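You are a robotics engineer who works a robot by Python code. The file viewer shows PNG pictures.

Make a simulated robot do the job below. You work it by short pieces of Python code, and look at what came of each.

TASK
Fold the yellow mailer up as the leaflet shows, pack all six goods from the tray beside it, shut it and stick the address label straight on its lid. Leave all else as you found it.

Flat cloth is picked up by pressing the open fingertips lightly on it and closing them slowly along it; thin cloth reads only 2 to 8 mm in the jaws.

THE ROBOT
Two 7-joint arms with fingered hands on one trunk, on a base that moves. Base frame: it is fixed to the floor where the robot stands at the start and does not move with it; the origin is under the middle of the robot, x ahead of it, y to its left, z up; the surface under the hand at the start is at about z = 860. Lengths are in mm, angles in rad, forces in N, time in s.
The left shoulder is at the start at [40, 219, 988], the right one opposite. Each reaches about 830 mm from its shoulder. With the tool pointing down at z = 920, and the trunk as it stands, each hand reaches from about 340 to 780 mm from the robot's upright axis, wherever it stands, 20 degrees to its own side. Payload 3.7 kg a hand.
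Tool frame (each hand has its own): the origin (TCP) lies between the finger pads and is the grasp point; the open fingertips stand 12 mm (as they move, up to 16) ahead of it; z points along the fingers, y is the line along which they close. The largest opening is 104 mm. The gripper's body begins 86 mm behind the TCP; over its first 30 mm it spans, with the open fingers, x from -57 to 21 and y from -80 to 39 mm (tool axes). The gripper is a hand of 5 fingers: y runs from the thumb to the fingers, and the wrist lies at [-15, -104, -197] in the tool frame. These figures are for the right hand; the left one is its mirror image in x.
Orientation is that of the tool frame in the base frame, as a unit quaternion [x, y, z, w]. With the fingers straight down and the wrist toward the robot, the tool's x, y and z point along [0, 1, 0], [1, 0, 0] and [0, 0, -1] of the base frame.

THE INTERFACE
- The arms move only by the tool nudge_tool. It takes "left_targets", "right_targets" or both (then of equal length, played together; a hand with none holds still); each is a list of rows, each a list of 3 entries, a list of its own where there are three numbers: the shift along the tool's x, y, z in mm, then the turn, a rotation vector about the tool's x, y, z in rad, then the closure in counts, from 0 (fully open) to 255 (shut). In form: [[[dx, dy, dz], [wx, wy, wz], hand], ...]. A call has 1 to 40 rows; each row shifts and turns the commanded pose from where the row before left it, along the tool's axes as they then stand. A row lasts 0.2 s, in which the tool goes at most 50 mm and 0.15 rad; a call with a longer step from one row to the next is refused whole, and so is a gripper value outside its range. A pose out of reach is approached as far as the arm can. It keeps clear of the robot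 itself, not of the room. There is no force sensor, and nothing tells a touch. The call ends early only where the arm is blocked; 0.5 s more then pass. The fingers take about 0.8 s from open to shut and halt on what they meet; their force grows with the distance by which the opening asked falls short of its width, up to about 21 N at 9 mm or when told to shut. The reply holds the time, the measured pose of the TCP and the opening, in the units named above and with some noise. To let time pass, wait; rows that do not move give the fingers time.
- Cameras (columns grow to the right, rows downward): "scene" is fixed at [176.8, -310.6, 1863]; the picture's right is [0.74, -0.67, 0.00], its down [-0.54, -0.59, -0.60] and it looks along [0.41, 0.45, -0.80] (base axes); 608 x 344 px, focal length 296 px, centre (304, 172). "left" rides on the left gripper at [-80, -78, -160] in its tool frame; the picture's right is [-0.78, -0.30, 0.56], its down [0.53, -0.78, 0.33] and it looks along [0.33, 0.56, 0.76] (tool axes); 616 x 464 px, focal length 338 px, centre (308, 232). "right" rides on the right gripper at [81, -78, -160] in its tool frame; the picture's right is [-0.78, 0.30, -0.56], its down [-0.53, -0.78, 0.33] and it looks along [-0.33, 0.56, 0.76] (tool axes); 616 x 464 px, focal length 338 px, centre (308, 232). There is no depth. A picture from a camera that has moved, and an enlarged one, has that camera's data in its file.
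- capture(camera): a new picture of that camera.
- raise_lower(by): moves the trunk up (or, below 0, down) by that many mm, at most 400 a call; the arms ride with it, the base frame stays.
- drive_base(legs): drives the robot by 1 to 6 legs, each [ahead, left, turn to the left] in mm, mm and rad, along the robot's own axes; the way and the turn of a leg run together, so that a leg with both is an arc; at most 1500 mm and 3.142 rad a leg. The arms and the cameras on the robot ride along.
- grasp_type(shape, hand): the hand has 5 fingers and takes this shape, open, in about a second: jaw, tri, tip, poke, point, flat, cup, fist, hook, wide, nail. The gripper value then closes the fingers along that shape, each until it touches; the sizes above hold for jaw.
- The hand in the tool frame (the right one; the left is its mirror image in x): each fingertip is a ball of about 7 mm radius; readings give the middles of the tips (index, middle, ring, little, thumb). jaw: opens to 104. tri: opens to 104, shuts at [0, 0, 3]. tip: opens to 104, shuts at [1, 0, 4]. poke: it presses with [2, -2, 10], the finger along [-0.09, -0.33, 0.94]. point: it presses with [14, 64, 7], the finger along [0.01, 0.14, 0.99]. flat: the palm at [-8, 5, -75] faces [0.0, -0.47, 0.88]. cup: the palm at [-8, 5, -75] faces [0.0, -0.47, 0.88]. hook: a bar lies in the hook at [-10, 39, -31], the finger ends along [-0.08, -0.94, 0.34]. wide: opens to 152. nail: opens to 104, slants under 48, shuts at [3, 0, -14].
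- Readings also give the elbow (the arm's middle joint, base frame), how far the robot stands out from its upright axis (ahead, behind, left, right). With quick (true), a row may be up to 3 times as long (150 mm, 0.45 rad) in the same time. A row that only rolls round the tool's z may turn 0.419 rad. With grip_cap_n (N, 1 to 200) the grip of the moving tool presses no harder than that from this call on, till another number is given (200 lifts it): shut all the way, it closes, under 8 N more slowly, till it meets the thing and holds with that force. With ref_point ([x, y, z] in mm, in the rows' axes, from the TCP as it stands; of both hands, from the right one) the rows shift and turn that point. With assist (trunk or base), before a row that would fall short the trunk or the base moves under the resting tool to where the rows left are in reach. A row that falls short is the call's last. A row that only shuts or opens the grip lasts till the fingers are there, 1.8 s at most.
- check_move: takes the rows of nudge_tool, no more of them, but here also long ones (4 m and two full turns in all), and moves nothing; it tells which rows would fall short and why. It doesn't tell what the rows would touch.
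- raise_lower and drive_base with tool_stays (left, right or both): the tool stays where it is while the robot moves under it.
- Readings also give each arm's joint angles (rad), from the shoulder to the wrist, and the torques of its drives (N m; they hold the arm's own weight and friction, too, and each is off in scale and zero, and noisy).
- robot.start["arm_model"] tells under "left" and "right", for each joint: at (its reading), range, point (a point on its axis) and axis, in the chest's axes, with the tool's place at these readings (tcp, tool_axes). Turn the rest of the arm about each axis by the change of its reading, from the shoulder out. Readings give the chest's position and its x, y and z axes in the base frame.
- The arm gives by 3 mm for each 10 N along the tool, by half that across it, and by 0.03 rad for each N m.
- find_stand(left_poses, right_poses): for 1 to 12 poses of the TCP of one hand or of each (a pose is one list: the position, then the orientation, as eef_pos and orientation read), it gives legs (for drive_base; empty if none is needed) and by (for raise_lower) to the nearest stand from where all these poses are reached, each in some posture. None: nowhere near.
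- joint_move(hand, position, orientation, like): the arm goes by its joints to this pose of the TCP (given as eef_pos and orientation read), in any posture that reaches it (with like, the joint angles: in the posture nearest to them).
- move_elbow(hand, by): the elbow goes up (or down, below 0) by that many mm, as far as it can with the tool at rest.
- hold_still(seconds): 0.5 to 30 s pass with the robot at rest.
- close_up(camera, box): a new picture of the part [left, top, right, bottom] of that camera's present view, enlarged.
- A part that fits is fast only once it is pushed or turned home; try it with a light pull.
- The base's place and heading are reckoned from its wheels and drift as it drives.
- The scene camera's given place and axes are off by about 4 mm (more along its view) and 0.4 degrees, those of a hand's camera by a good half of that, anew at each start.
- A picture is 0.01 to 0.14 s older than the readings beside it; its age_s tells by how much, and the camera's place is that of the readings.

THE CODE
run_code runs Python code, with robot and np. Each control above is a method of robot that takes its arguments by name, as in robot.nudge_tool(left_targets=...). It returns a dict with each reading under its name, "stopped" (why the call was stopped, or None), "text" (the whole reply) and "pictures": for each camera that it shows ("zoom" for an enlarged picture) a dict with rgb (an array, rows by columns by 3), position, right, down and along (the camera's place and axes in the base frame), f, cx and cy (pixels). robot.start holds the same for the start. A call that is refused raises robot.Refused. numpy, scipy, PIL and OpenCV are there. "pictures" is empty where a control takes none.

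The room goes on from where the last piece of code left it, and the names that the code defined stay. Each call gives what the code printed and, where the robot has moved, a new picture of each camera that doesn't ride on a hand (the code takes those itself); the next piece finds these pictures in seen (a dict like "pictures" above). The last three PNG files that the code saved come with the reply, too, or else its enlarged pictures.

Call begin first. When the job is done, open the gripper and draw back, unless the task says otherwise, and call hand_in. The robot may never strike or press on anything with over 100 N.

Request:
begin()

```text
The code runs in /workdir/runs/start0.
clock: 0.0
left_eef_pos: [427.5, 238.8, 1069.2]
left_orientation: [0.707, 0.707, -0.001, -0.001]
left_width: 103.4
left_shape: jaw
left_fingertips: [[-5.7, 57.9, 3.5], [11.2, 58.6, 4.1], [28.1, 60.5, -0.4], [42.8, 57.2, -19.0], [0.1, -59.2, 2.7]]
left_joint angles: [1.845, 0.852, -0.89, 1.861, 1.433, -2.011, 0.894]
left_joint torques: [10.85, -2.32, 5.4, -0.9, -0.58, 0.68, -0.11]
left_elbow: [250.1, 445.2, 1059.0]
right_eef_pos: [548.8, -173.0, 1076.6]
right_orientation: [0.708, 0.707, -0.001, 0.0]
right_width: 103.5
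right_shape: jaw
right_fingertips: [[6.6, 58.2, 3.5], [-10.7, 58.2, 4.0], [-28.0, 58.8, 0.6], [-42.9, 56.4, -18.9], [0.1, -59.0, 2.2]]
right_joint angles: [1.899, 0.539, -1.082, 1.384, -1.908, 1.824, -2.405]
right_joint torques: [14.19, -0.23, 4.19, -1.05, -0.37, -0.59, -0.01]
right_elbow: [305.8, -367.7, 1087.9]
trunk travel left (down, up): [-225.0, 246.0]
robot x, y, heading: [-0.8, 0.8, -0.002]
stands out: [624.0, 428.0, 526.0, 445.0]
chest position: [1.5, 0.3, 987.0]
chest axes: [[1.0, 0.0, -0.0016], [0.0, 1.0, -0.0004], [0.0016, 0.0004, 1.0]]
at 0 s; pictures: scene
```

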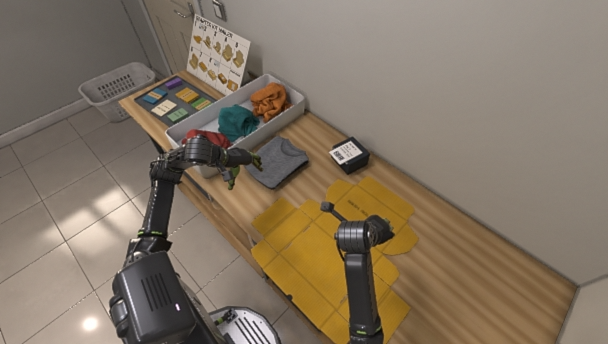

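```python
from PIL import Image
import json
print(robot.start.keys())
print(robot.start['arm_model'])
def sv(p,name,s=1):
    im=Image.fromarray(p['rgb'].astype(np.uint8))
    if s!=1: im=im.resize((int(im.width*s),int(im.height*s)),Image.LANCZOS)
    im.save(name)
z=robot.close_up(camera='scene',box=[170,5,270,105]); sv(z['pictures']['zoom'],'a.png'); print(z['pictures']['zoom']['rgb'].shape)
z=robot.close_up(camera='scene',box=[115,60,235,135]); sv(z['pictures']['zoom'],'b.png')
z=robot.close_up(camera='scene',box=[230,160,450,344]); sv(z['pictures']['zoom'],'c.png')
```

```text
dict_keys(['stopped', 'text', 'clock', 'left_eef_pos', 'left_orientation', 'left_width', 'left_shape', 'left_fingertips', 'left_joint angles', 'left_joint torques', 'left_elbow', 'right_eef_pos', 'right_orientation', 'right_width', 'right_shape', 'right_fingertips', 'right_joint angles', 'right_joint torques', 'right_elbow', 'trunk travel left (down, up)', 'robot x, y, heading', 'stands out', 'chest position', 'chest axes', 'pictures', 'arm_model'])
{'left': {'at': [1.84411, 0.85137, -0.89012, 1.86035, 1.43361, -2.01097, 0.89413], 'range': [[-1.15192, 2.96706], [-0.40143, 2.56563], [-2.56563, 2.56563], [0.03491, 2.51327], [-2.86234, 2.86234], [-2.00713, 2.00713], [-3.00197, 3.00197]], 'point': [[38.4, 150.2, 0.7], [38.4, 218.7, 0.7], [98.8, 290.3, 17.8], [247.4, 447.0, 72.9], [280.1, 392.4, 144.5], [318.8, 251.8, 280.1], [352.0, 251.9, 236.2]], 'axis': [[0.0, -1.0, -0.0004], [-0.2714, -0.0004, 0.9625], [-0.6343, -0.7521, -0.1792], [0.6665, -0.4144, -0.6197], [-0.1944, 0.7059, -0.6811], [-0.6218, -0.6257, -0.471], [-0.6035, -0.0005, 0.7974]], 'slides': [False, False, False, False, False, False, False], 'tcp': [423.6, 237.0, 83.1], 'tool_axes': [[0.0002, 1.0, 0.0007], [1.0, -0.0002, 0.0021], [0.0021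, 0.0007, -1.0]]}, 'right': {'at': [1.89944, 0.53843, -1.08158, 1.38474, -1.90747, 1.82352, -2.40559], 'range': [[-1.15192, 2.96706], [-0.40143, 2.56563], [-2.56563, 2.56563], [0.03491, 2.51327], [-2.86234, 2.86234], [-2.00713, 2.00713], [-3.00197, 3.00197]], 'point': [[38.4, -151.0, 0.6], [38.4, -219.6, 0.6], [115.7, -268.4, 27.0], [301.5, -367.1, 100.6], [356.0, -319.1, 163.2], [439.8, -189.8, 289.2], [473.0, -189.8, 245.3]], 'axis': [[0.0, -1.0, -0.0004], [0.3242, 0.0004, -0.946], [0.8121, -0.513, 0.2781], [-0.5142, -0.4037, 0.7567], [0.4213, 0.6496, 0.6329], [-0.5352, 0.7414, -0.4048], [0.6035, 0.0004, -0.7973]], 'slides': [False, False, False, False, False, False, False], 'tcp': [544.7, -174.7, 92.2], 'tool_axes': [[0.0, 1.0, 0.0005], [1.0, 0.0, 0.0022], [0.0022, 0.0005, -1.0]]}}
(344, 608, 3)
at 0 s; pictures: a.png, b.png, c.png
```

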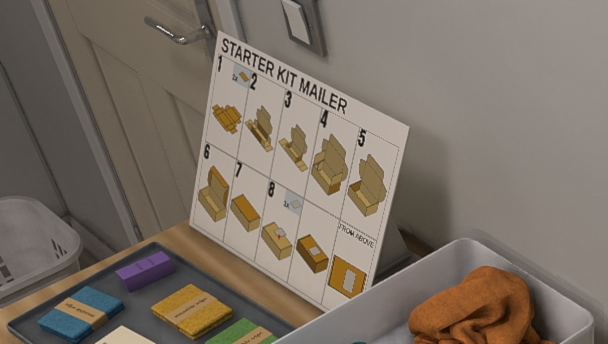

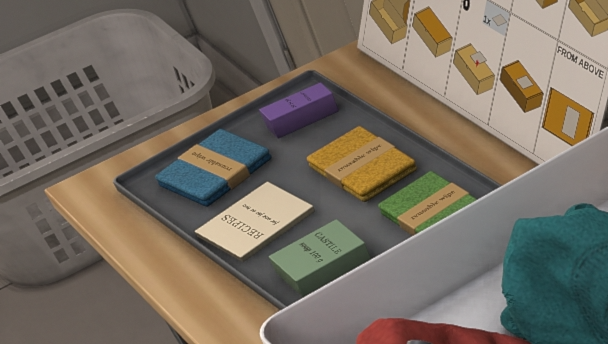

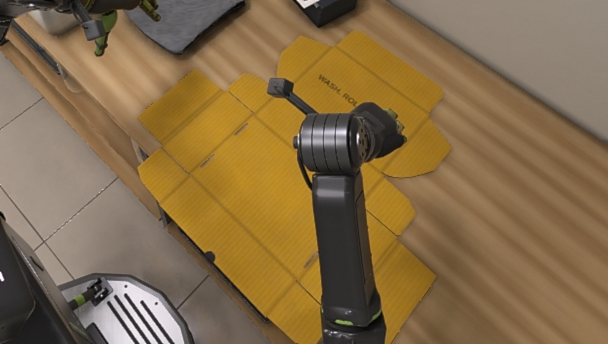

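```python
z=robot.close_up(camera='scene',box=[190,22,250,66]); sv(z['pictures']['zoom'],'a.png',2); print(z['pictures']['zoom']['rgb'].shape)
z=robot.close_up(camera='scene',box=[184,50,250,98]); sv(z['pictures']['zoom'],'b.png',2)
l=robot.capture(camera='left')['pictures']['left']; r=robot.capture(camera='right')['pictures']['right']
Image.fromarray(np.hstack([l['rgb'],r['rgb']])).save('c.png')
print({k:v for k,v in l.items() if k!='rgb'})
```

```text
(344, 608, 3)
{'position': array([ 349. ,  157.8, 1228.1]), 'right': array([-0.297 , -0.7757, -0.5568]), 'down': array([-0.7765,  0.5356, -0.332 ]), 'along': array([ 0.5558,  0.3336, -0.7615]), 'f': 337.5, 'cx': 308.0, 'cy': 232.0, 'age_s': 0.04}
at 0 s; pictures: a.png, b.png, c.png
```

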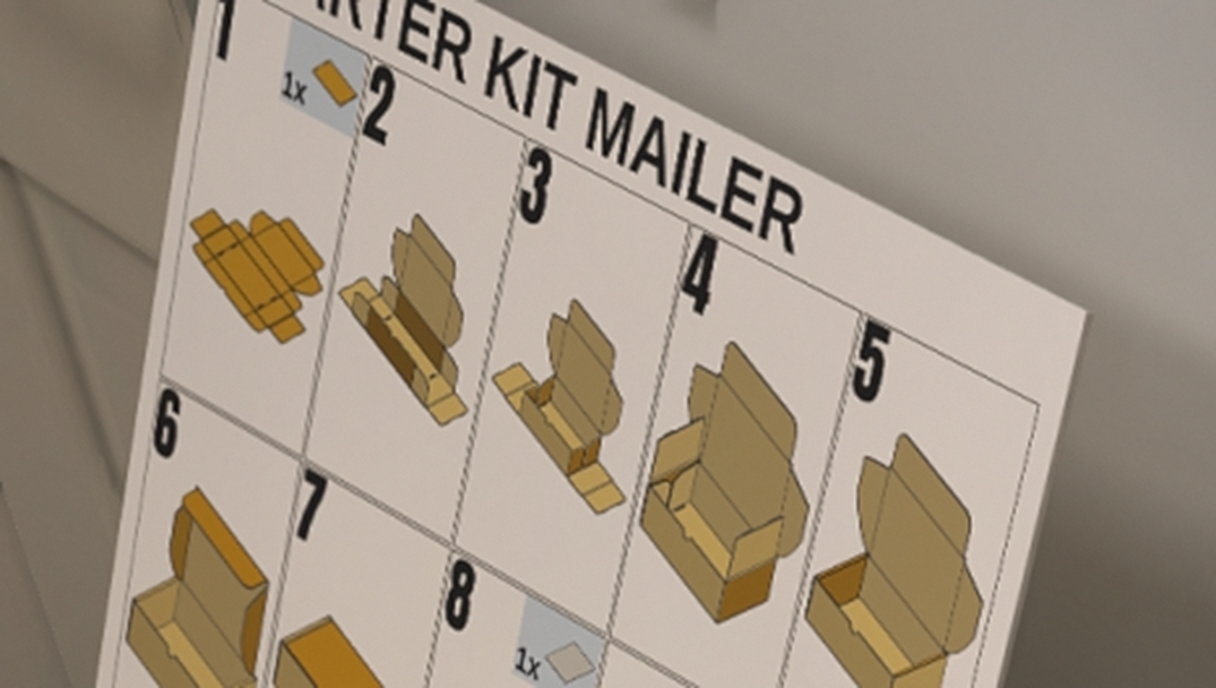

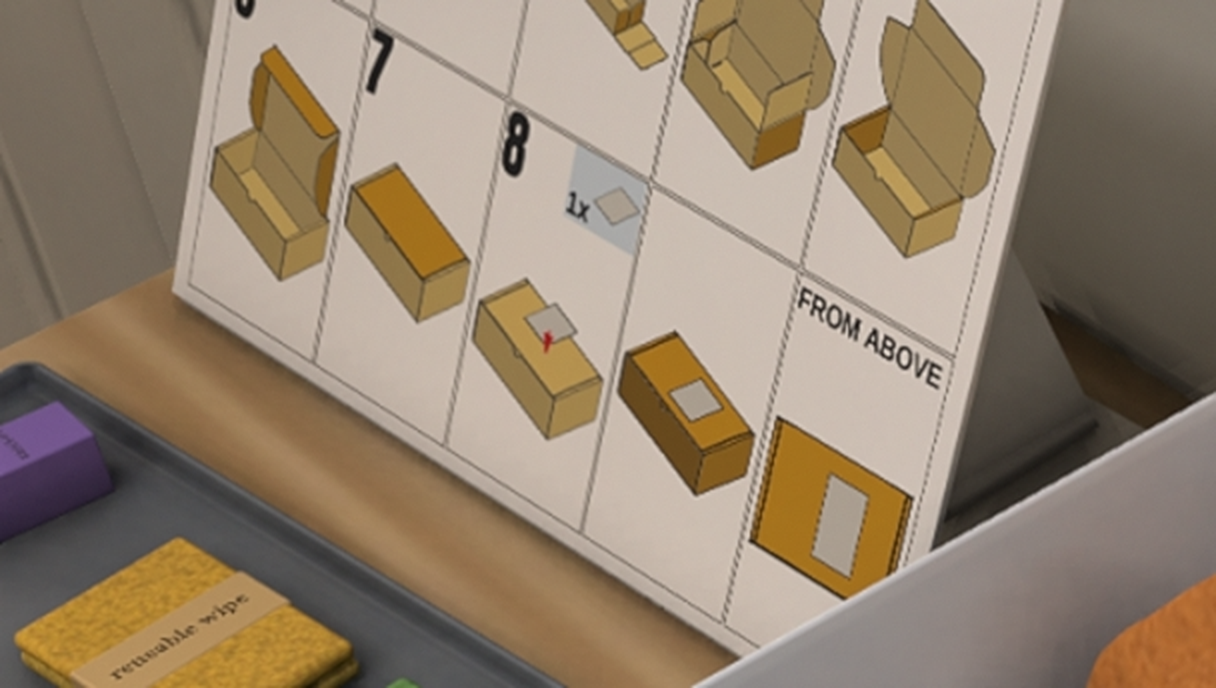

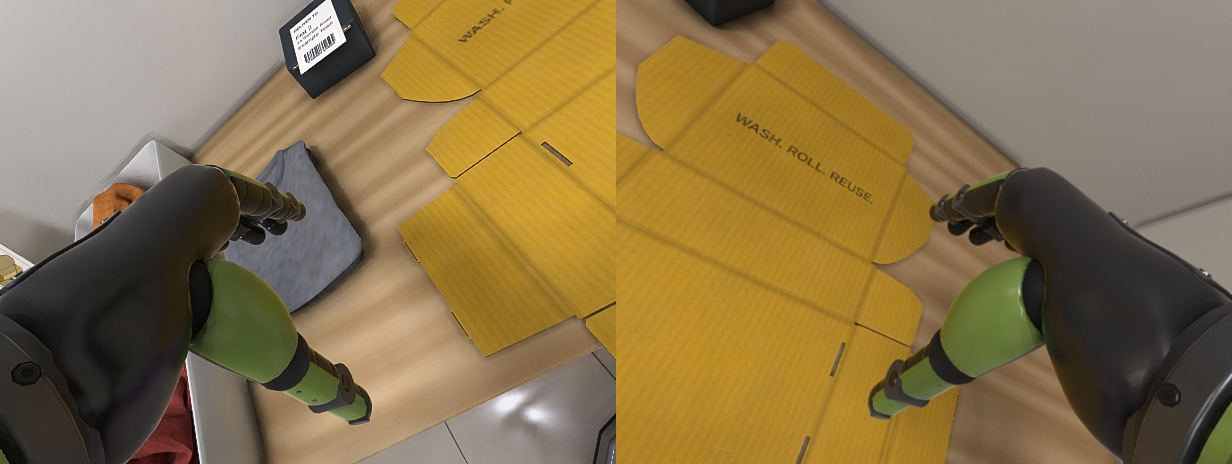

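```python
lib = r'''
import numpy as np, cv2, time
from PIL import Image, ImageDraw
from scipy.spatial.transform import Rotation as Rot, Slerp
np.set_printoptions(precision=3,suppress=True,linewidth=160)
def sv(p,name,s=1):
    a=p['rgb'] if isinstance(p,dict) else p
    im=Image.fromarray(np.asarray(a).astype(np.uint8))
    if s!=1: im=im.resize((int(im.width*s),int(im.height*s)),Image.LANCZOS)
    im.save(name)
def ray(p,u,v):
    d=np.array(p['along'])+np.array(p['right'])*(u-p['cx'])/p['f']+np.array(p['down'])*(v-p['cy'])/p['f']
    return np.array(p['position'],float),d/np.linalg.norm(d)
def unp(p,u,v,z=860):
    o,d=ray(p,u,v); return o+d*(z-o[2])/d[2]
def unpl(p,u,v,ax,val):
    o,d=ray(p,u,v); return o+d*(val-o[ax])/d[ax]
def proj(p,X):
    X=np.asarray(X,float)-np.array(p['position']); w=X@np.array(p['along'])
    return np.stack([p['cx']+p['f']*(X@np.array(p['right']))/w,p['cy']+p['f']*(X@np.array(p['down']))/w],-1)
def tri(obs):
    A=np.zeros((3,3));b=np.zeros(3)
    for p,u,v in obs:
        o,d=ray(p,u,v);M=np.eye(3)-np.outer(d,d);A+=M;b+=M@o
    X=np.linalg.solve(A,b)
    return X,[float(np.linalg.norm(proj(p,X)-[u,v]).round(1)) for p,u,v in obs]
def ortho(p,x0,x1,y0,y1,z=860,s=1.5,grid=50):
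    W=int((y1-y0)*s);H=int((x1-x0)*s)
    yy=y1-(np.arange(W)+.5)/s; xx=x1-(np.arange(H)+.5)/s
    Y,X=np.meshgrid(yy,xx);P=np.stack([X,Y,np.full_like(X,z)],-1)
    uv=proj(p,P).astype(np.float32)
    w=(P-np.array(p['position']))@np.array(p['along'])
    uv[w<=0]=-99
    im=cv2.remap(np.ascontiguousarray(p['rgb'].astype(np.uint8)),uv[...,0]-.5,uv[...,1]-.5,cv2.INTER_CUBIC)
    if grid:
        ov=im.copy()
        for x in range(int(np.ceil(x0/grid))*grid,int(x1)+1,grid):
            r=int((x1-x)*s);cv2.line(ov,(0,r),(W,r),(0,255,255),1)
        for y in range(int(np.ceil(y0/grid))*grid,int(y1)+1,grid):
            c=int((y1-y)*s);cv2.line(ov,(c,0),(c,H),(0,255,255),1)
        im=cv2.addWeighted(ov,.3,im,.7,0)
        for x in range(int(np.ceil(x0/grid))*grid,int(x1)+1,grid):
            cv2.putText(im,str(x),(2,int((x1-x)*s)-2),0,.4,(255,255,255),1)
        for y in range(int(np.ceil(y0/grid))*grid,int(y1)+1,grid):
            cv2.putText(im,str(y),(int((y1-y)*s)+2,12),0,.4,(255,255,255),1)
    return im
'''
open('lib.py','w').write(lib); exec(lib)
sc=robot.capture(camera='scene')['pictures']['scene']
sv(ortho(sc,200,1100,-700,1500,s=0.7,grid=100),'a.png')
sv(ortho(l,300,1000,-300,400,s=1.3),'b.png')
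sv(ortho(r,300,1000,-500,200,s=1.3),'c.png')
```

```text
at 0 s; pictures: a.png, b.png, c.png
```

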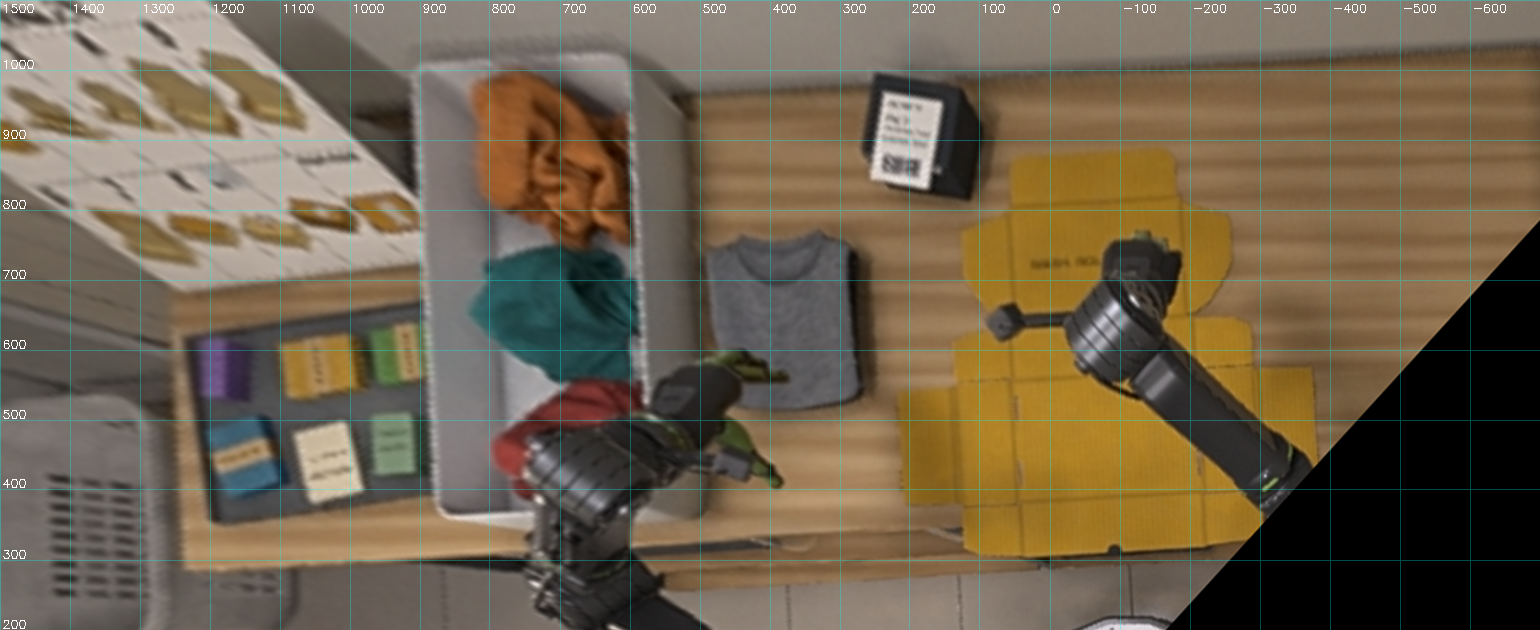

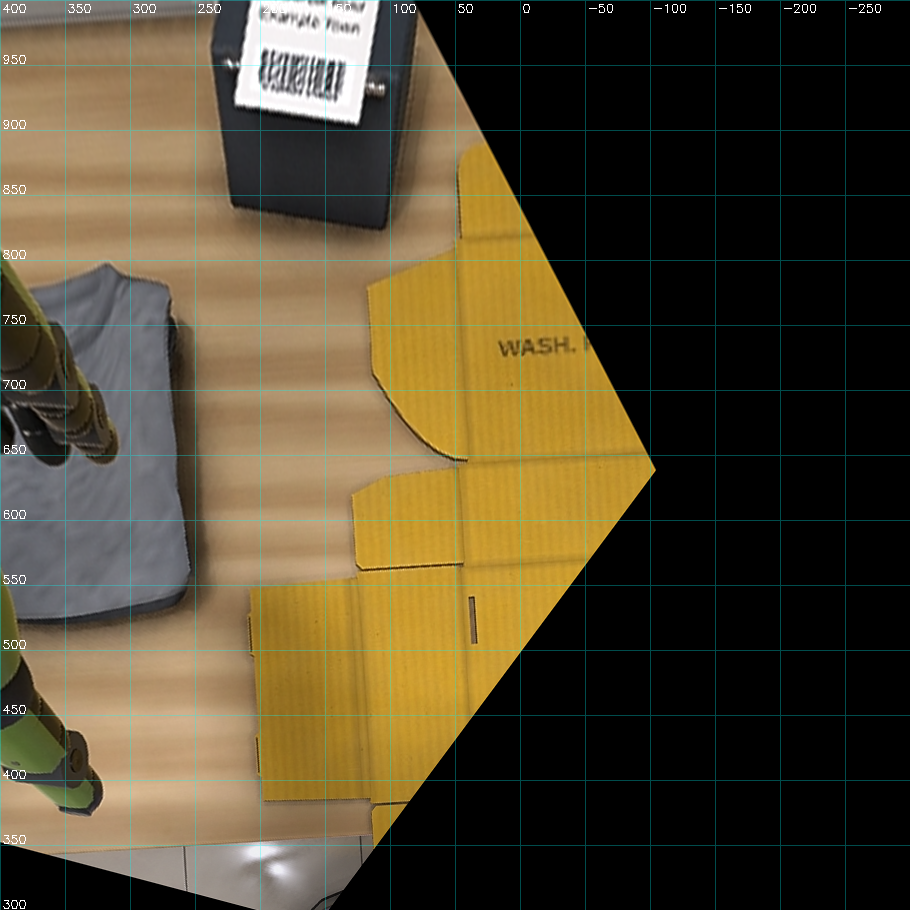

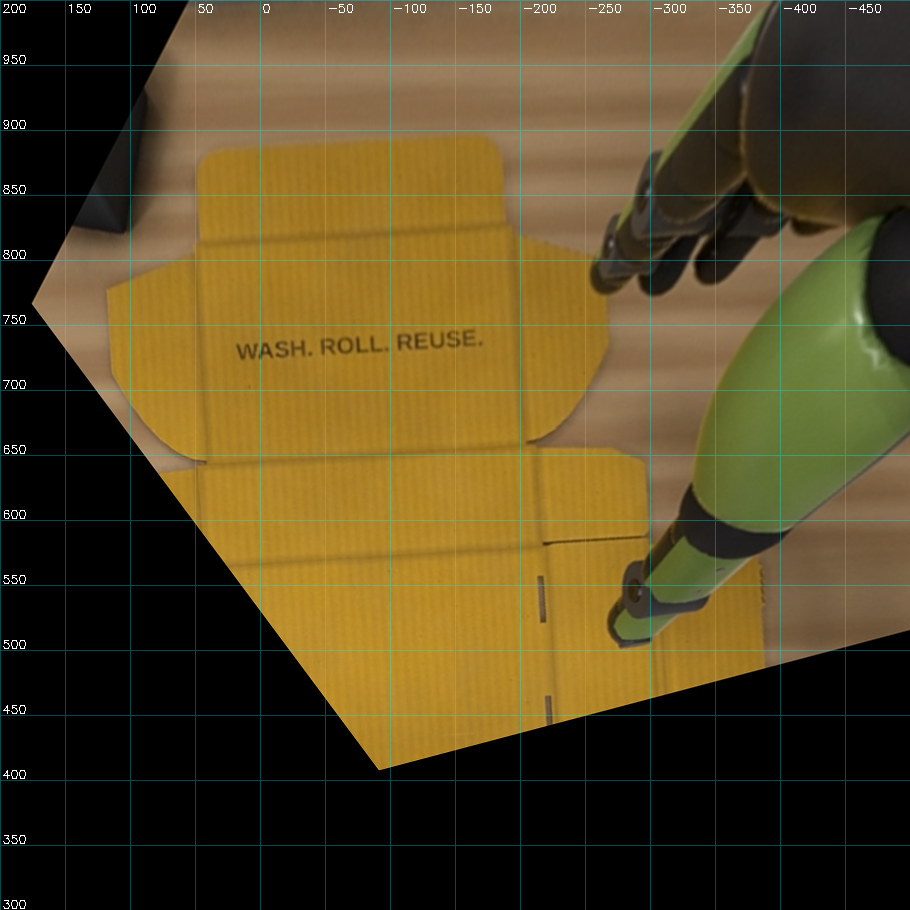

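```python
lib2 = r'''
ST={}; CMD={}; GR={'left':0,'right':0}
def meas(h): return np.array(ST[h+'_eef_pos'],float),Rot.from_quat(ST[h+'_orientation']).as_matrix()
def sync(h=None):
    for k in ([h] if h else ['left','right']): CMD[k]=meas(k)
def upd(r):
    for k,v in r.items():
        if k not in('pictures',): ST[k]=v
    if r.get('stopped'): print('STOPPED:',r['stopped'])
    return r
def show(h=None):
    for k in ([h] if h else ['left','right']):
        p,R=meas(k);pc,Rc=CMD[k]
        print(k,'p',p.round(1),'err',(p-pc).round(1),'rot',Rot.from_matrix(R@Rc.T).as_rotvec().round(3),'w',ST[k+'_width'],'q',np.round(ST[k+'_joint angles'],2),'el',np.round(ST[k+'_elbow']))
def nrm(v): v=np.array(v,float); return v/np.linalg.norm(v)
def Rzy(z,y):
    z=nrm(z);y=np.array(y,float);y=nrm(y-z*(y@z));return np.stack([np.cross(y,z),y,z],1)
def rot(ax,deg): return Rot.from_rotvec(nrm(ax)*np.radians(deg)).as_matrix()
RX=lambda d:rot([1,0,0],d); RY=lambda d:rot([0,1,0],d); RZ=lambda d:rot([0,0,1],d)
DOWN=Rzy([0,0,-1],[1,0,0])
def interp(a,b,n):
    w=Rot.from_matrix(a[1].T@b[1]).as_rotvec()
    return [(a[0]+(b[0]-a[0])*t,a[1]@Rot.from_rotvec(w*t).as_matrix()) for t in (np.arange(n)+1)/n]
def nsteps(a,b,v,w):
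    return max(1,int(np.ceil(max(np.linalg.norm(b[0]-a[0])/v,Rot.from_matrix(a[1].T@b[1]).magnitude()/w))))
def torows(start,poses,gs):
    rows=[];p,R=start
    for (q,S),g in zip(poses,gs):
        rows.append([[float(x) for x in R.T@(q-p)],[float(x) for x in Rot.from_matrix(R.T@S).as_rotvec()],int(round(g))]);p,R=q,S
    return rows
def fix(h,wps):
    out=[];cur=CMD[h];g=GR[h]
    for w in wps:
        p=cur[0] if w[0] is None else np.array(w[0],float)
        R=cur[1] if len(w)<2 or w[1] is None else w[1]
        if len(w)>2 and w[2] is not None: g=w[2]
        cur=(p,R);out.append((p,R,g))
    return out
def plan(L=None,R=None,v=30,w=0.12):
    W={h:fix(h,x) for h,x in (('left',L),('right',R)) if x}
    n=max(len(x) for x in W.values())
    for h in W: W[h]+= [W[h][-1]]*(n-len(W[h]))
    cur={h:CMD[h] for h in W};P={h:[] for h in W};G={h:[] for h in W};g0={h:GR[h] for h in W}
    for i in range(n):
        m=max(nsteps(cur[h],W[h][i][:2],v,w) for h in W)
        for h in W:
            P[h]+=interp(cur[h],W[h][i][:2],m);G[h]+=list(g0[h]+(W[h][i][2]-g0[h])*(np.arange(m)+1)/m);cur[h]=W[h][i][:2];g0[h]=W[h][i][2]
    return P,G
def mv(L=None,R=None,v=30,w=0.12,quiet=False,**kw):
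    P,G=plan(L,R,v,w);n=len(next(iter(P.values())));ok=True
    for i in range(0,n,40):
        a={h+'_targets':torows(CMD[h],P[h][i:i+40],G[h][i:i+40]) for h in P}
        r=upd(robot.nudge_tool(**a,**kw))
        for h in P: CMD[h]=P[h][i:i+40][-1];GR[h]=int(round(G[h][i:i+40][-1]))
        if r.get('stopped'):
            print(r['text'][:600]);
            for h in P: sync(h)
            ok=False;break
    if not quiet:
        for h in P: show(h)
    return ok
def go(h,*wps,**kw): return mv(**{('L' if h=='left' else 'R'):list(wps)},**kw)
def chk(h,*wps):
    W=fix(h,wps)
    r=robot.check_move(**{h+'_targets':torows(CMD[h],[x[:2] for x in W],[x[2] for x in W])})
    return r['text']
def grip(h,g,**kw):
    r=upd(robot.nudge_tool(**{h+'_targets':[[[0,0,0],[0,0,0],int(g)]]},**kw));GR[h]=int(g);return r
def shape(h,s):
    r=upd(robot.grasp_type(shape=s,hand=h));GR[h]=0;return r
def cap(c):
    r=robot.capture(camera=c); return r['pictures'][c]
def zoom(c,box): return robot.close_up(camera=c,box=[int(b) for b in box])['pictures']['zoom']
def zat(c,X,half=60,p=None):
    p=p or cap(c);u,v=proj(p,X);H,W=p['rgb'].shape[:2];hw=half;hh=half*H/W
    u=min(max(u,hw),W-hw);v=min(max(v,hh),H-hh)
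    return zoom(c,[u-hw,v-hh,u+hw,v+hh])
PIC={}
def look(box=(230,130,470,344),name='a.png'):
    PIC['l']=cap('left');PIC['r']=cap('right');PIC['z']=zoom('scene',box)
    sv(np.hstack([PIC['l']['rgb'],PIC['r']['rgb']]),'h.png');sv(PIC['z'],name,1.6)
'''
open('lib2.py','w').write(lib2); exec(lib2)
upd(robot.start); sync()
r=upd(robot.raise_lower(by=170)); print(r['text']); sync()
look()
```

```text
clock: 2.6
left_eef_pos: [428.0, 237.9, 1237.8]
left_orientation: [0.707, 0.707, -0.002, -0.001]
left_width: 103.4
left_shape: jaw
left_fingertips: [[-5.7, 57.9, 3.5], [11.2, 58.6, 4.1], [28.1, 60.5, -0.4], [42.8, 57.2, -19.0], [0.1, -59.2, 2.7]]
left_joint angles: [1.847, 0.853, -0.894, 1.864, 1.436, -2.009, 0.897]
left_joint torques: [10.41, -1.6, 5.12, -0.65, -0.54, 0.79, -0.13]
left_elbow: [249.5, 450.4, 1230.6]
right_eef_pos: [549.3, -173.0, 1245.6]
right_orientation: [0.708, 0.707, -0.002, 0.0]
right_width: 103.7
right_shape: jaw
right_fingertips: [[6.6, 58.2, 3.5], [-10.7, 58.2, 4.0], [-28.0, 58.8, 0.6], [-42.9, 56.4, -18.9], [0.1, -59.0, 2.2]]
right_joint angles: [1.899, 0.541, -1.086, 1.391, -1.904, 1.822, -2.402]
right_joint torques: [13.82, 0.01, 3.88, -0.84, -0.34, -0.53, 0.05]
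right_elbow: [303.8, -366.5, 1256.9]
trunk travel left (down, up): [-395.0, 76.0]
robot x, y, heading: [-0.8, 0.8, -0.002]
stands out: [625.0, 346.0, 527.0, 446.0]
chest position: [2.9, -0.6, 1158.5]
chest axes: [[1.0, 0.0, -0.0024], [0.0, 1.0, -0.0004], [0.0024, 0.0004, 1.0]]
at 3 s; pictures: scene, h.png, a.png
```

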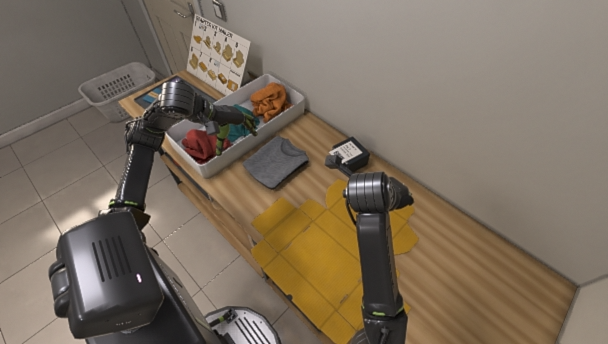

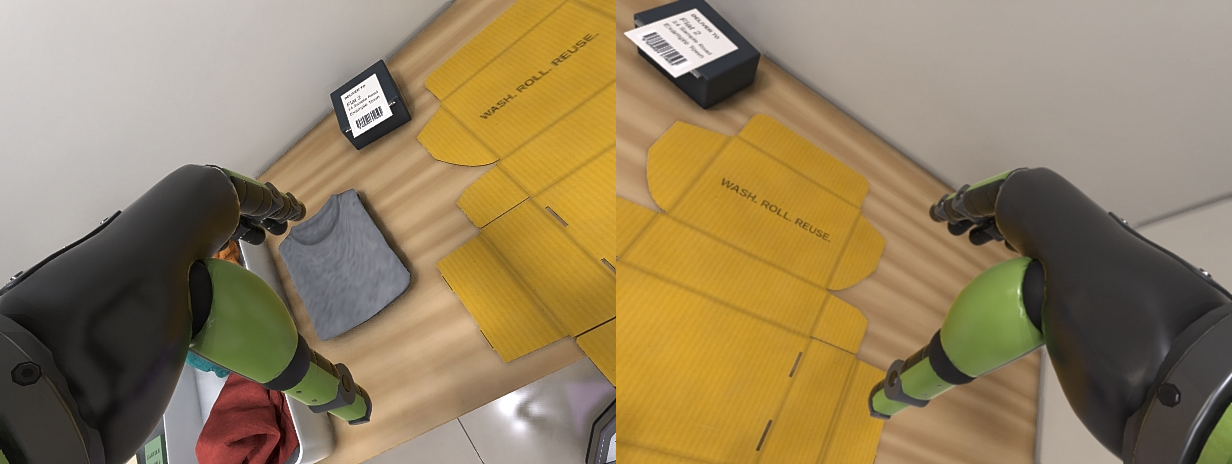

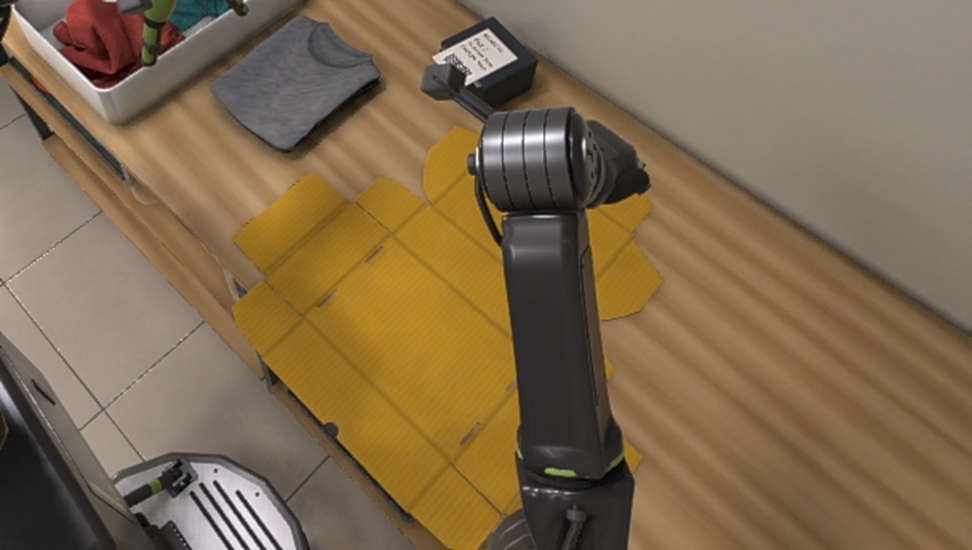

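```python
lib3 = r'''
from scipy.optimize import least_squares
AM=robot.start['arm_model']
def fk(h,q,full=False):
    m=AM[h];R=np.eye(3);t=np.zeros(3);pts=[]
    for i in range(7):
        a=np.array(m['axis'][i]);p=np.array(m['point'][i]);pts.append(R@p+t)
        Ri=Rot.from_rotvec(nrm(a)*(q[i]-m['at'][i])).as_matrix()
        t=t+R@(p-Ri@p);R=R@Ri
    C=np.array(ST['chest axes']).T;c=np.array(ST['chest position'])
    P=C@(R@np.array(m['tcp'])+t)+c;T=C@R@np.array(m['tool_axes']).T
    if full: return P,T,np.array([C@x+c for x in pts])
    return P,T
def ik(h,p,R,q0=None,dz=0):
    q0=np.array(ST[h+'_joint angles'] if q0 is None else q0);rg=np.array(AM[h]['range'])
    q0=np.clip(q0,rg[:,0]+1e-3,rg[:,1]-1e-3)
    def f(q):
        P,T=fk(h,q);return np.r_[(P+[0,0,dz]-p),200*Rot.from_matrix(T@R.T).as_rotvec(),0.5*(q-q0)]
    s=least_squares(f,q0,bounds=(rg[:,0],rg[:,1]),max_nfev=60)
    return s.x,np.linalg.norm(s.fun[:6])
CAMP={'left':np.array([-80,-78,-160.]),'right':np.array([81,-78,-160.])}
CAMA={'left':np.array([0.33,0.56,0.76]),'right':np.array([-0.33,0.56,0.76])}
'''
open('lib3.py','w').write(lib3); exec(lib3)
for h in ['left','right']:
    P,T,pts=fk(h,ST[h+'_joint angles'],True); print(P-meas(h)[0],pts)
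go('right',([480,-400,1080],RZ(10)@DOWN))
go('left',([430,260,1000],RZ(-30)@RY(-15)@DOWN))
look()
```

```text
[-1.925 -1.885  2.471] [[  41.302  149.6   1159.048]
 [  41.302  218.1   1159.02 ]
 [ 101.581  289.809 1176.09 ]
 [ 249.961  446.756 1231.082]
 [ 282.726  391.867 1302.431]
 [ 321.551  250.719 1437.425]
 [ 354.69   250.838 1393.48 ]]
[-2.187 -1.871  2.305] [[  41.301 -151.6   1159.068]
 [  41.301 -220.2   1159.096]
 [ 118.557 -269.199 1185.255]
 [ 304.371 -368.347 1258.218]
 [ 358.98  -319.89  1320.369]
 [ 442.965 -189.699 1445.325]
 [ 476.001 -189.75  1401.301]]
right p [ 477.8 -401.7 1081. ] err [-2.2 -1.7  1. ] rot [ 0.002 -0.001 -0.   ] w 103.7 q [ 1.47  1.36 -1.05  1.77 -1.66  1.36 -2.91] el [ 126. -524. 1160.]
left p [ 430.5  261.4 1003.5] err [0.5 1.4 3.5] rot [ 0.001 -0.003  0.003] w 103.7 q [ 1.01  1.51 -0.96  2.27  1.31 -0.75  0.34] el [  76.  534. 1151.]
at 9 s; pictures: scene, h.png, a.png
```

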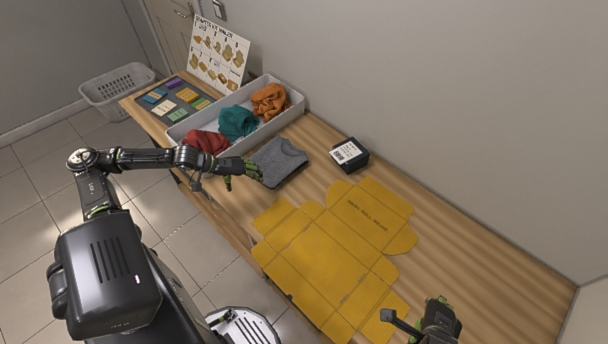

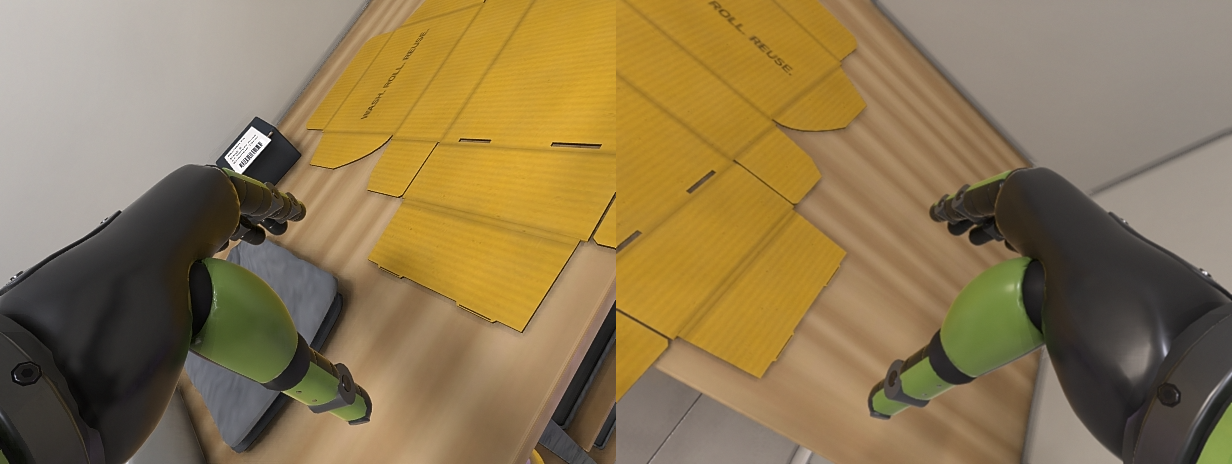

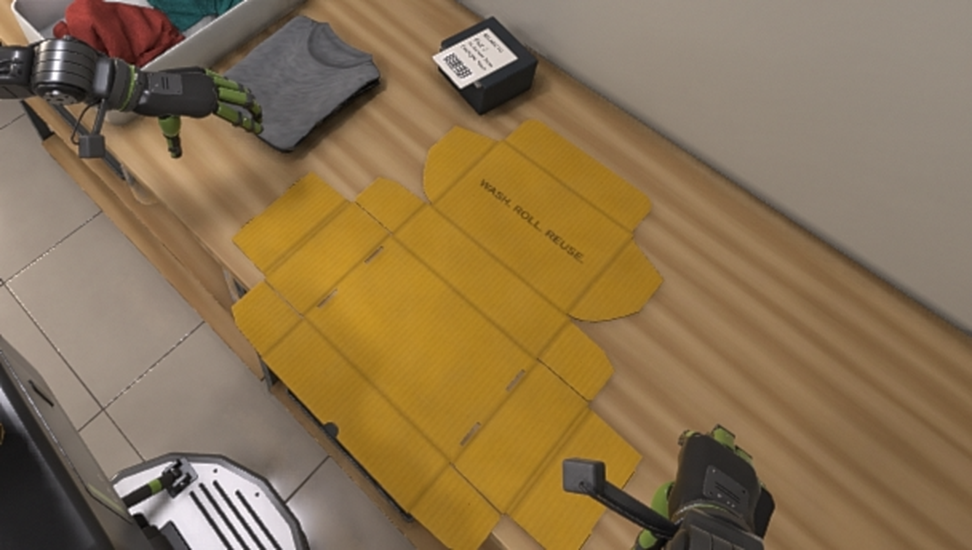

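```python
zl=zoom('left',[340,120,616,340]); sv(zl,'a.png',2)
zr=zoom('right',[0,130,280,400]); sv(zr,'b.png',2)
sv(ortho(PIC['z'],280,940,-420,240,z=862,s=1.6),'c.png')
```

```text
at 9 s; pictures: a.png, b.png, c.png
```

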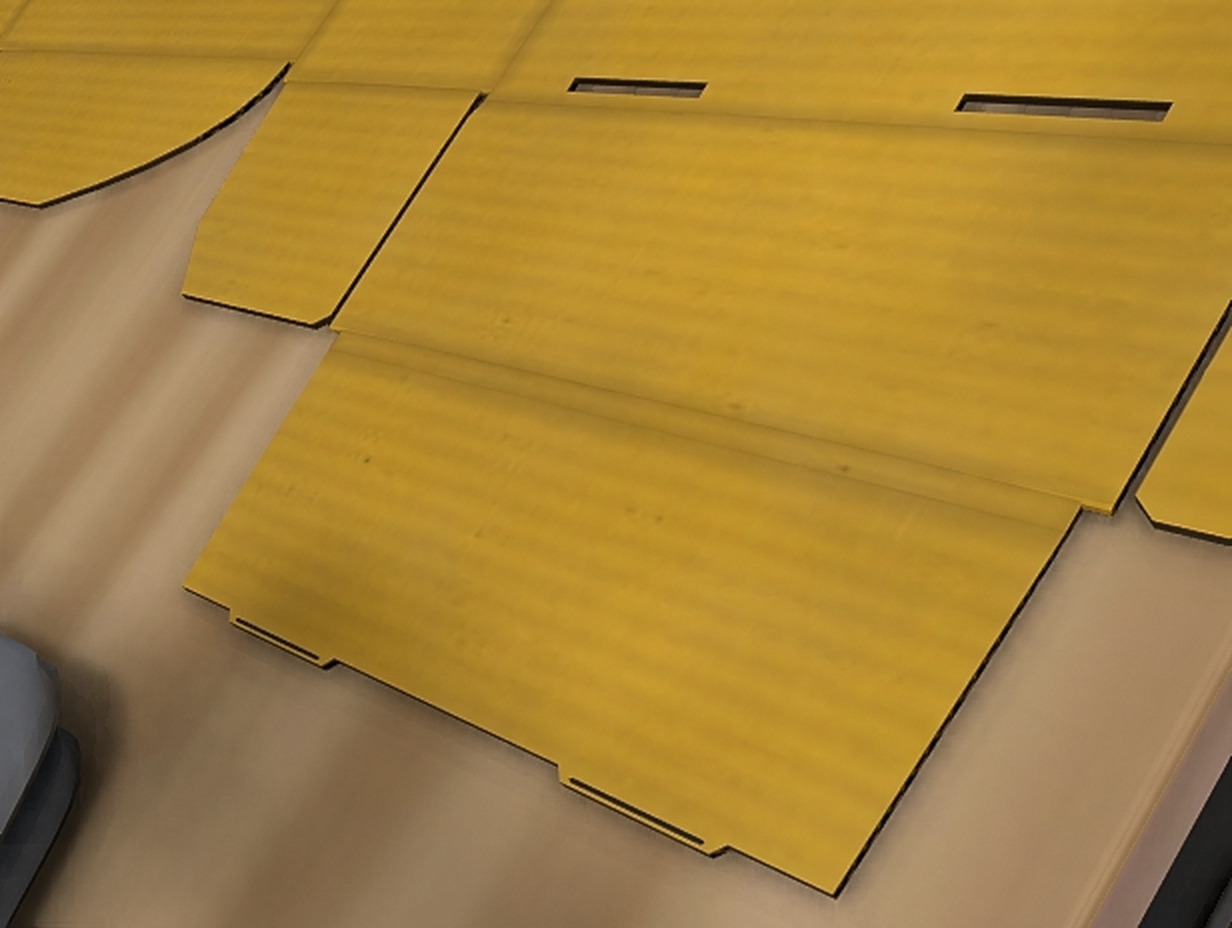

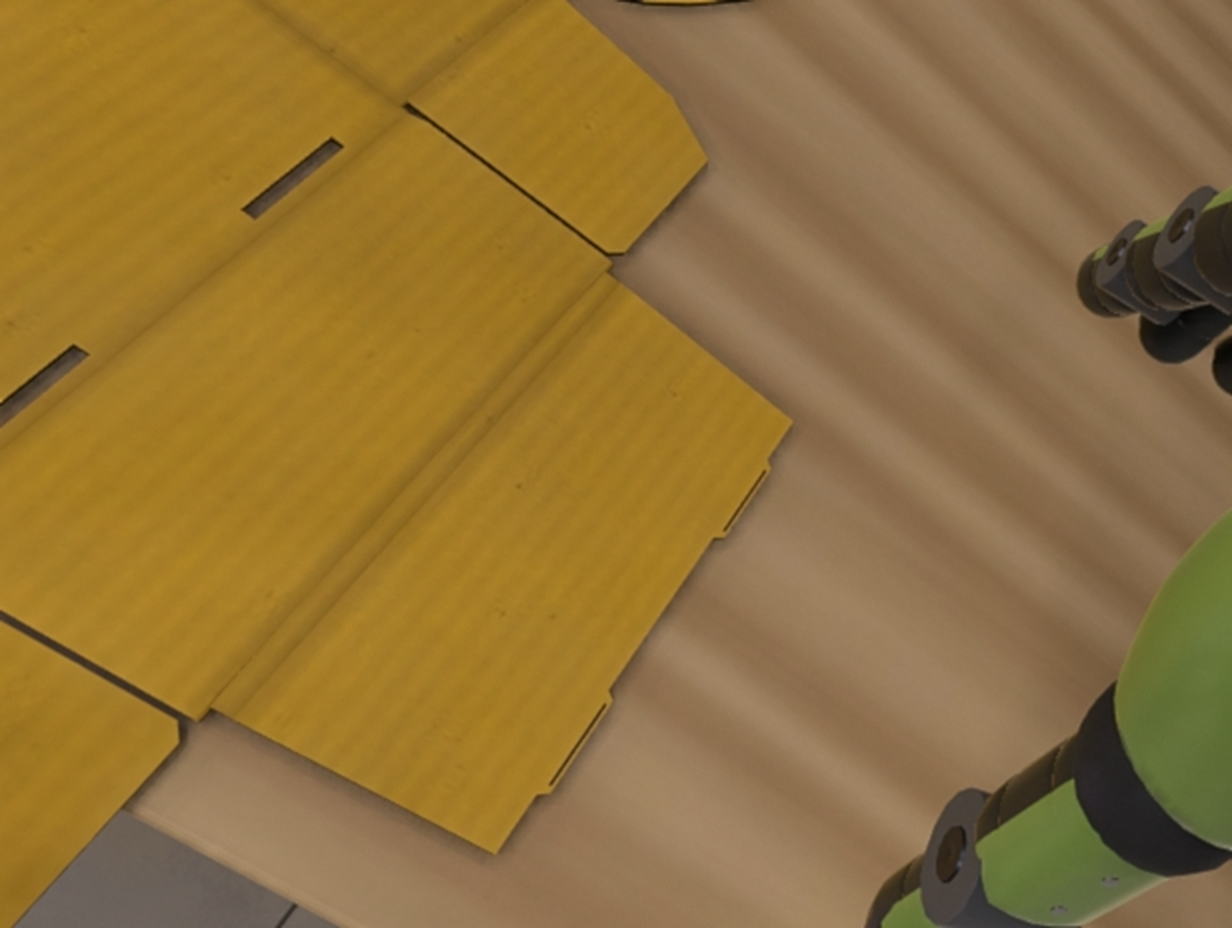

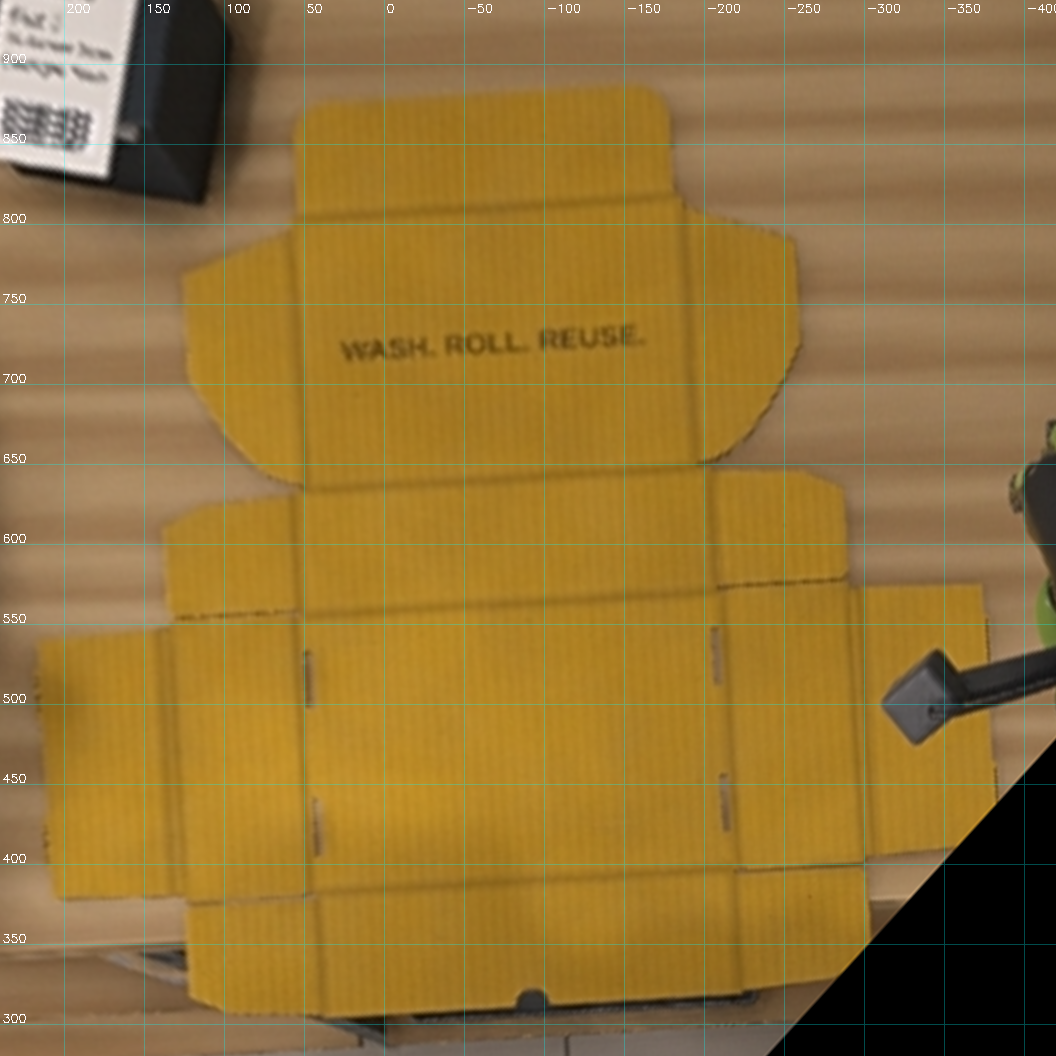

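```python
for nm,p,pts in [('L',zl,[(184,587),(836,893),(1112,512),(570,85),(705,90),(957,103),(1170,112),(483,95),(335,330),(1082,503),(184,295),(290,65)]),('R',zr,[(792,422),(496,852),(407,105),(338,142),(248,213),(80,350),(612,266),(198,720),(708,160)])]:
    for u,v in pts: print(nm,(u,v),unp(p,u/2,v/2,862).round(1))
go('left',([480,150,1150],DOWN))
ims=[]
for s,g in [('jaw',0),('jaw',255),('poke',0),('point',0),('flat',0),('hook',0),('nail',0),('nail',170),('nail',255),('tip',255),('fist',0),('tri',255)]:
    shape('left',s)
    if g: grip('left',g)
    print(s,g,ST['left_width'],ST['left_fingertips'])
    p,R=meas('left')
    z=zat('scene',p+R@[0,-20,-70],half=55); im=np.ascontiguousarray(z['rgb'][:,100:508]); cv2.putText(im,f'{s} {g}',(5,20),0,.7,(255,255,255),2); ims.append(im)
sv(np.vstack([np.hstack(ims[i:i+4]) for i in (0,4,8)]),'a.png')
```

```text
L (184, 587) [543.5 207.1 862. ]
L (836, 893) [382.  196.8 862. ]
L (1112, 512) [379.8 114.7 862. ]
L (570, 85) [538.2  37.8 862. ]
L (705, 90) [501.7  35.2 862. ]
L (957, 103) [446.1  32.1 862. ]
L (1170, 112) [409.3  29.6 862. ]
L (483, 95) [562.1  44.2 862. ]
L (335, 330) [554.4 125.3 862. ]
L (1082, 503) [384.3 114.6 862. ]
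L (184, 295) [614.1 129.  862. ]
L (290, 65) [640.6  41.3 862. ]
R (792, 422) [ 582.9 -380.   862. ]
R (496, 852) [ 423.1 -389.6  862. ]
R (407, 105) [ 581.5 -217.4  862. ]
R (338, 142) [ 556.5 -214.5  862. ]
R (248, 213) [ 521.4 -216.2  862. ]
R (80, 350) [ 464.8 -219.8  862. ]
R (612, 266) [ 584.5 -298.2  862. ]
R (198, 720) [ 410.7 -308.3  862. ]
R (708, 160) [ 643.8 -294.6  862. ]
left p [ 480.4  148.9 1153.6] err [ 0.4 -1.1  3.6] rot [ 0.    -0.003 -0.003] w 103.7 q [ 1.72  0.69 -1.09  1.9   1.25 -1.82  1.07] el [ 293.  406. 1207.]
jaw 0 103.7 [[-5.7, 57.9, 3.5], [11.2, 58.6, 4.1], [28.1, 60.5, -0.4], [42.8, 57.2, -19.0], [0.1, -59.2, 2.7]]
jaw 255 0.1 [[-6.3, 2.0, 3.8], [11.3, 0.3, 3.0], [27.6, 3.9, -0.3], [43.0, 5.7, -12.1], [2.3, -2.7, 0.5]]
poke 0 0.1 [[-1.6, 5.6, 5.2], [9.0, -2.9, -45.4], [24.6, -8.1, -49.8], [39.1, -8.2, -55.1], [-9.1, 0.2, -37.6]]
point 0 0.1 [[-13.8, 66.3, -2.7], [8.5, -7.3, -51.5], [25.0, -9.9, -58.4], [37.1, -10.2, -60.2], [-17.9, 31.6, -25.5]]
flat 0 96.1 [[-12.1, 95.0, -22.7], [11.4, 103.4, -15.7], [32.3, 92.5, -19.0], [52.8, 69.6, -29.6], [-41.0, 56.9, -48.8]]
hook 0 40.0 [[-8.7, 35.3, -14.0], [9.5, 39.2, -9.1], [27.8, 34.4, -14.0], [47.3, 25.2, -28.2], [-48.3, 50.3, -42.9]]
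nail 0 94.5 [[-0.6, 52.1, 4.2], [8.8, -3.5, -45.0], [25.4, -5.5, -50.1], [37.5, -8.6, -57.6], [-6.4, -53.5, 2.7]]
nail 170 34.0 [[-1.9, 24.6, -12.7], [9.5, -3.6, -47.3], [25.5, -6.9, -56.1], [36.3, -7.9, -62.0], [-2.0, -24.6, -14.5]]
nail 255 0.0 [[-4.8, 4.4, -12.8], [9.5, -3.6, -47.3], [25.5, -6.9, -56.1], [36.3, -7.9, -62.0], [-3.0, -7.2, -14.6]]
tip 255 0.0 [[-1.9, 4.9, 3.3], [9.5, -3.6, -47.3], [24.8, -6.9, -55.9], [36.0, -8.6, -61.5], [0.6, -8.7, 4.5]]
fist 0 0.0 [[-4.8, -7.5, -53.5], [10.1, -7.7, -52.2], [25.1, -10.3, -57.7], [36.7, -11.0, -61.1], [-21.0, 19.8, -19.0]]
tri 255 0.3 [[-7.8, 1.9, 3.9], [9.4, 2.8, 3.8], [25.1, -7.0, -55.8], [35.5, -7.9, -62.9], [0.0, -5.9, 2.6]]
at 42 s; pictures: scene, a.png
```

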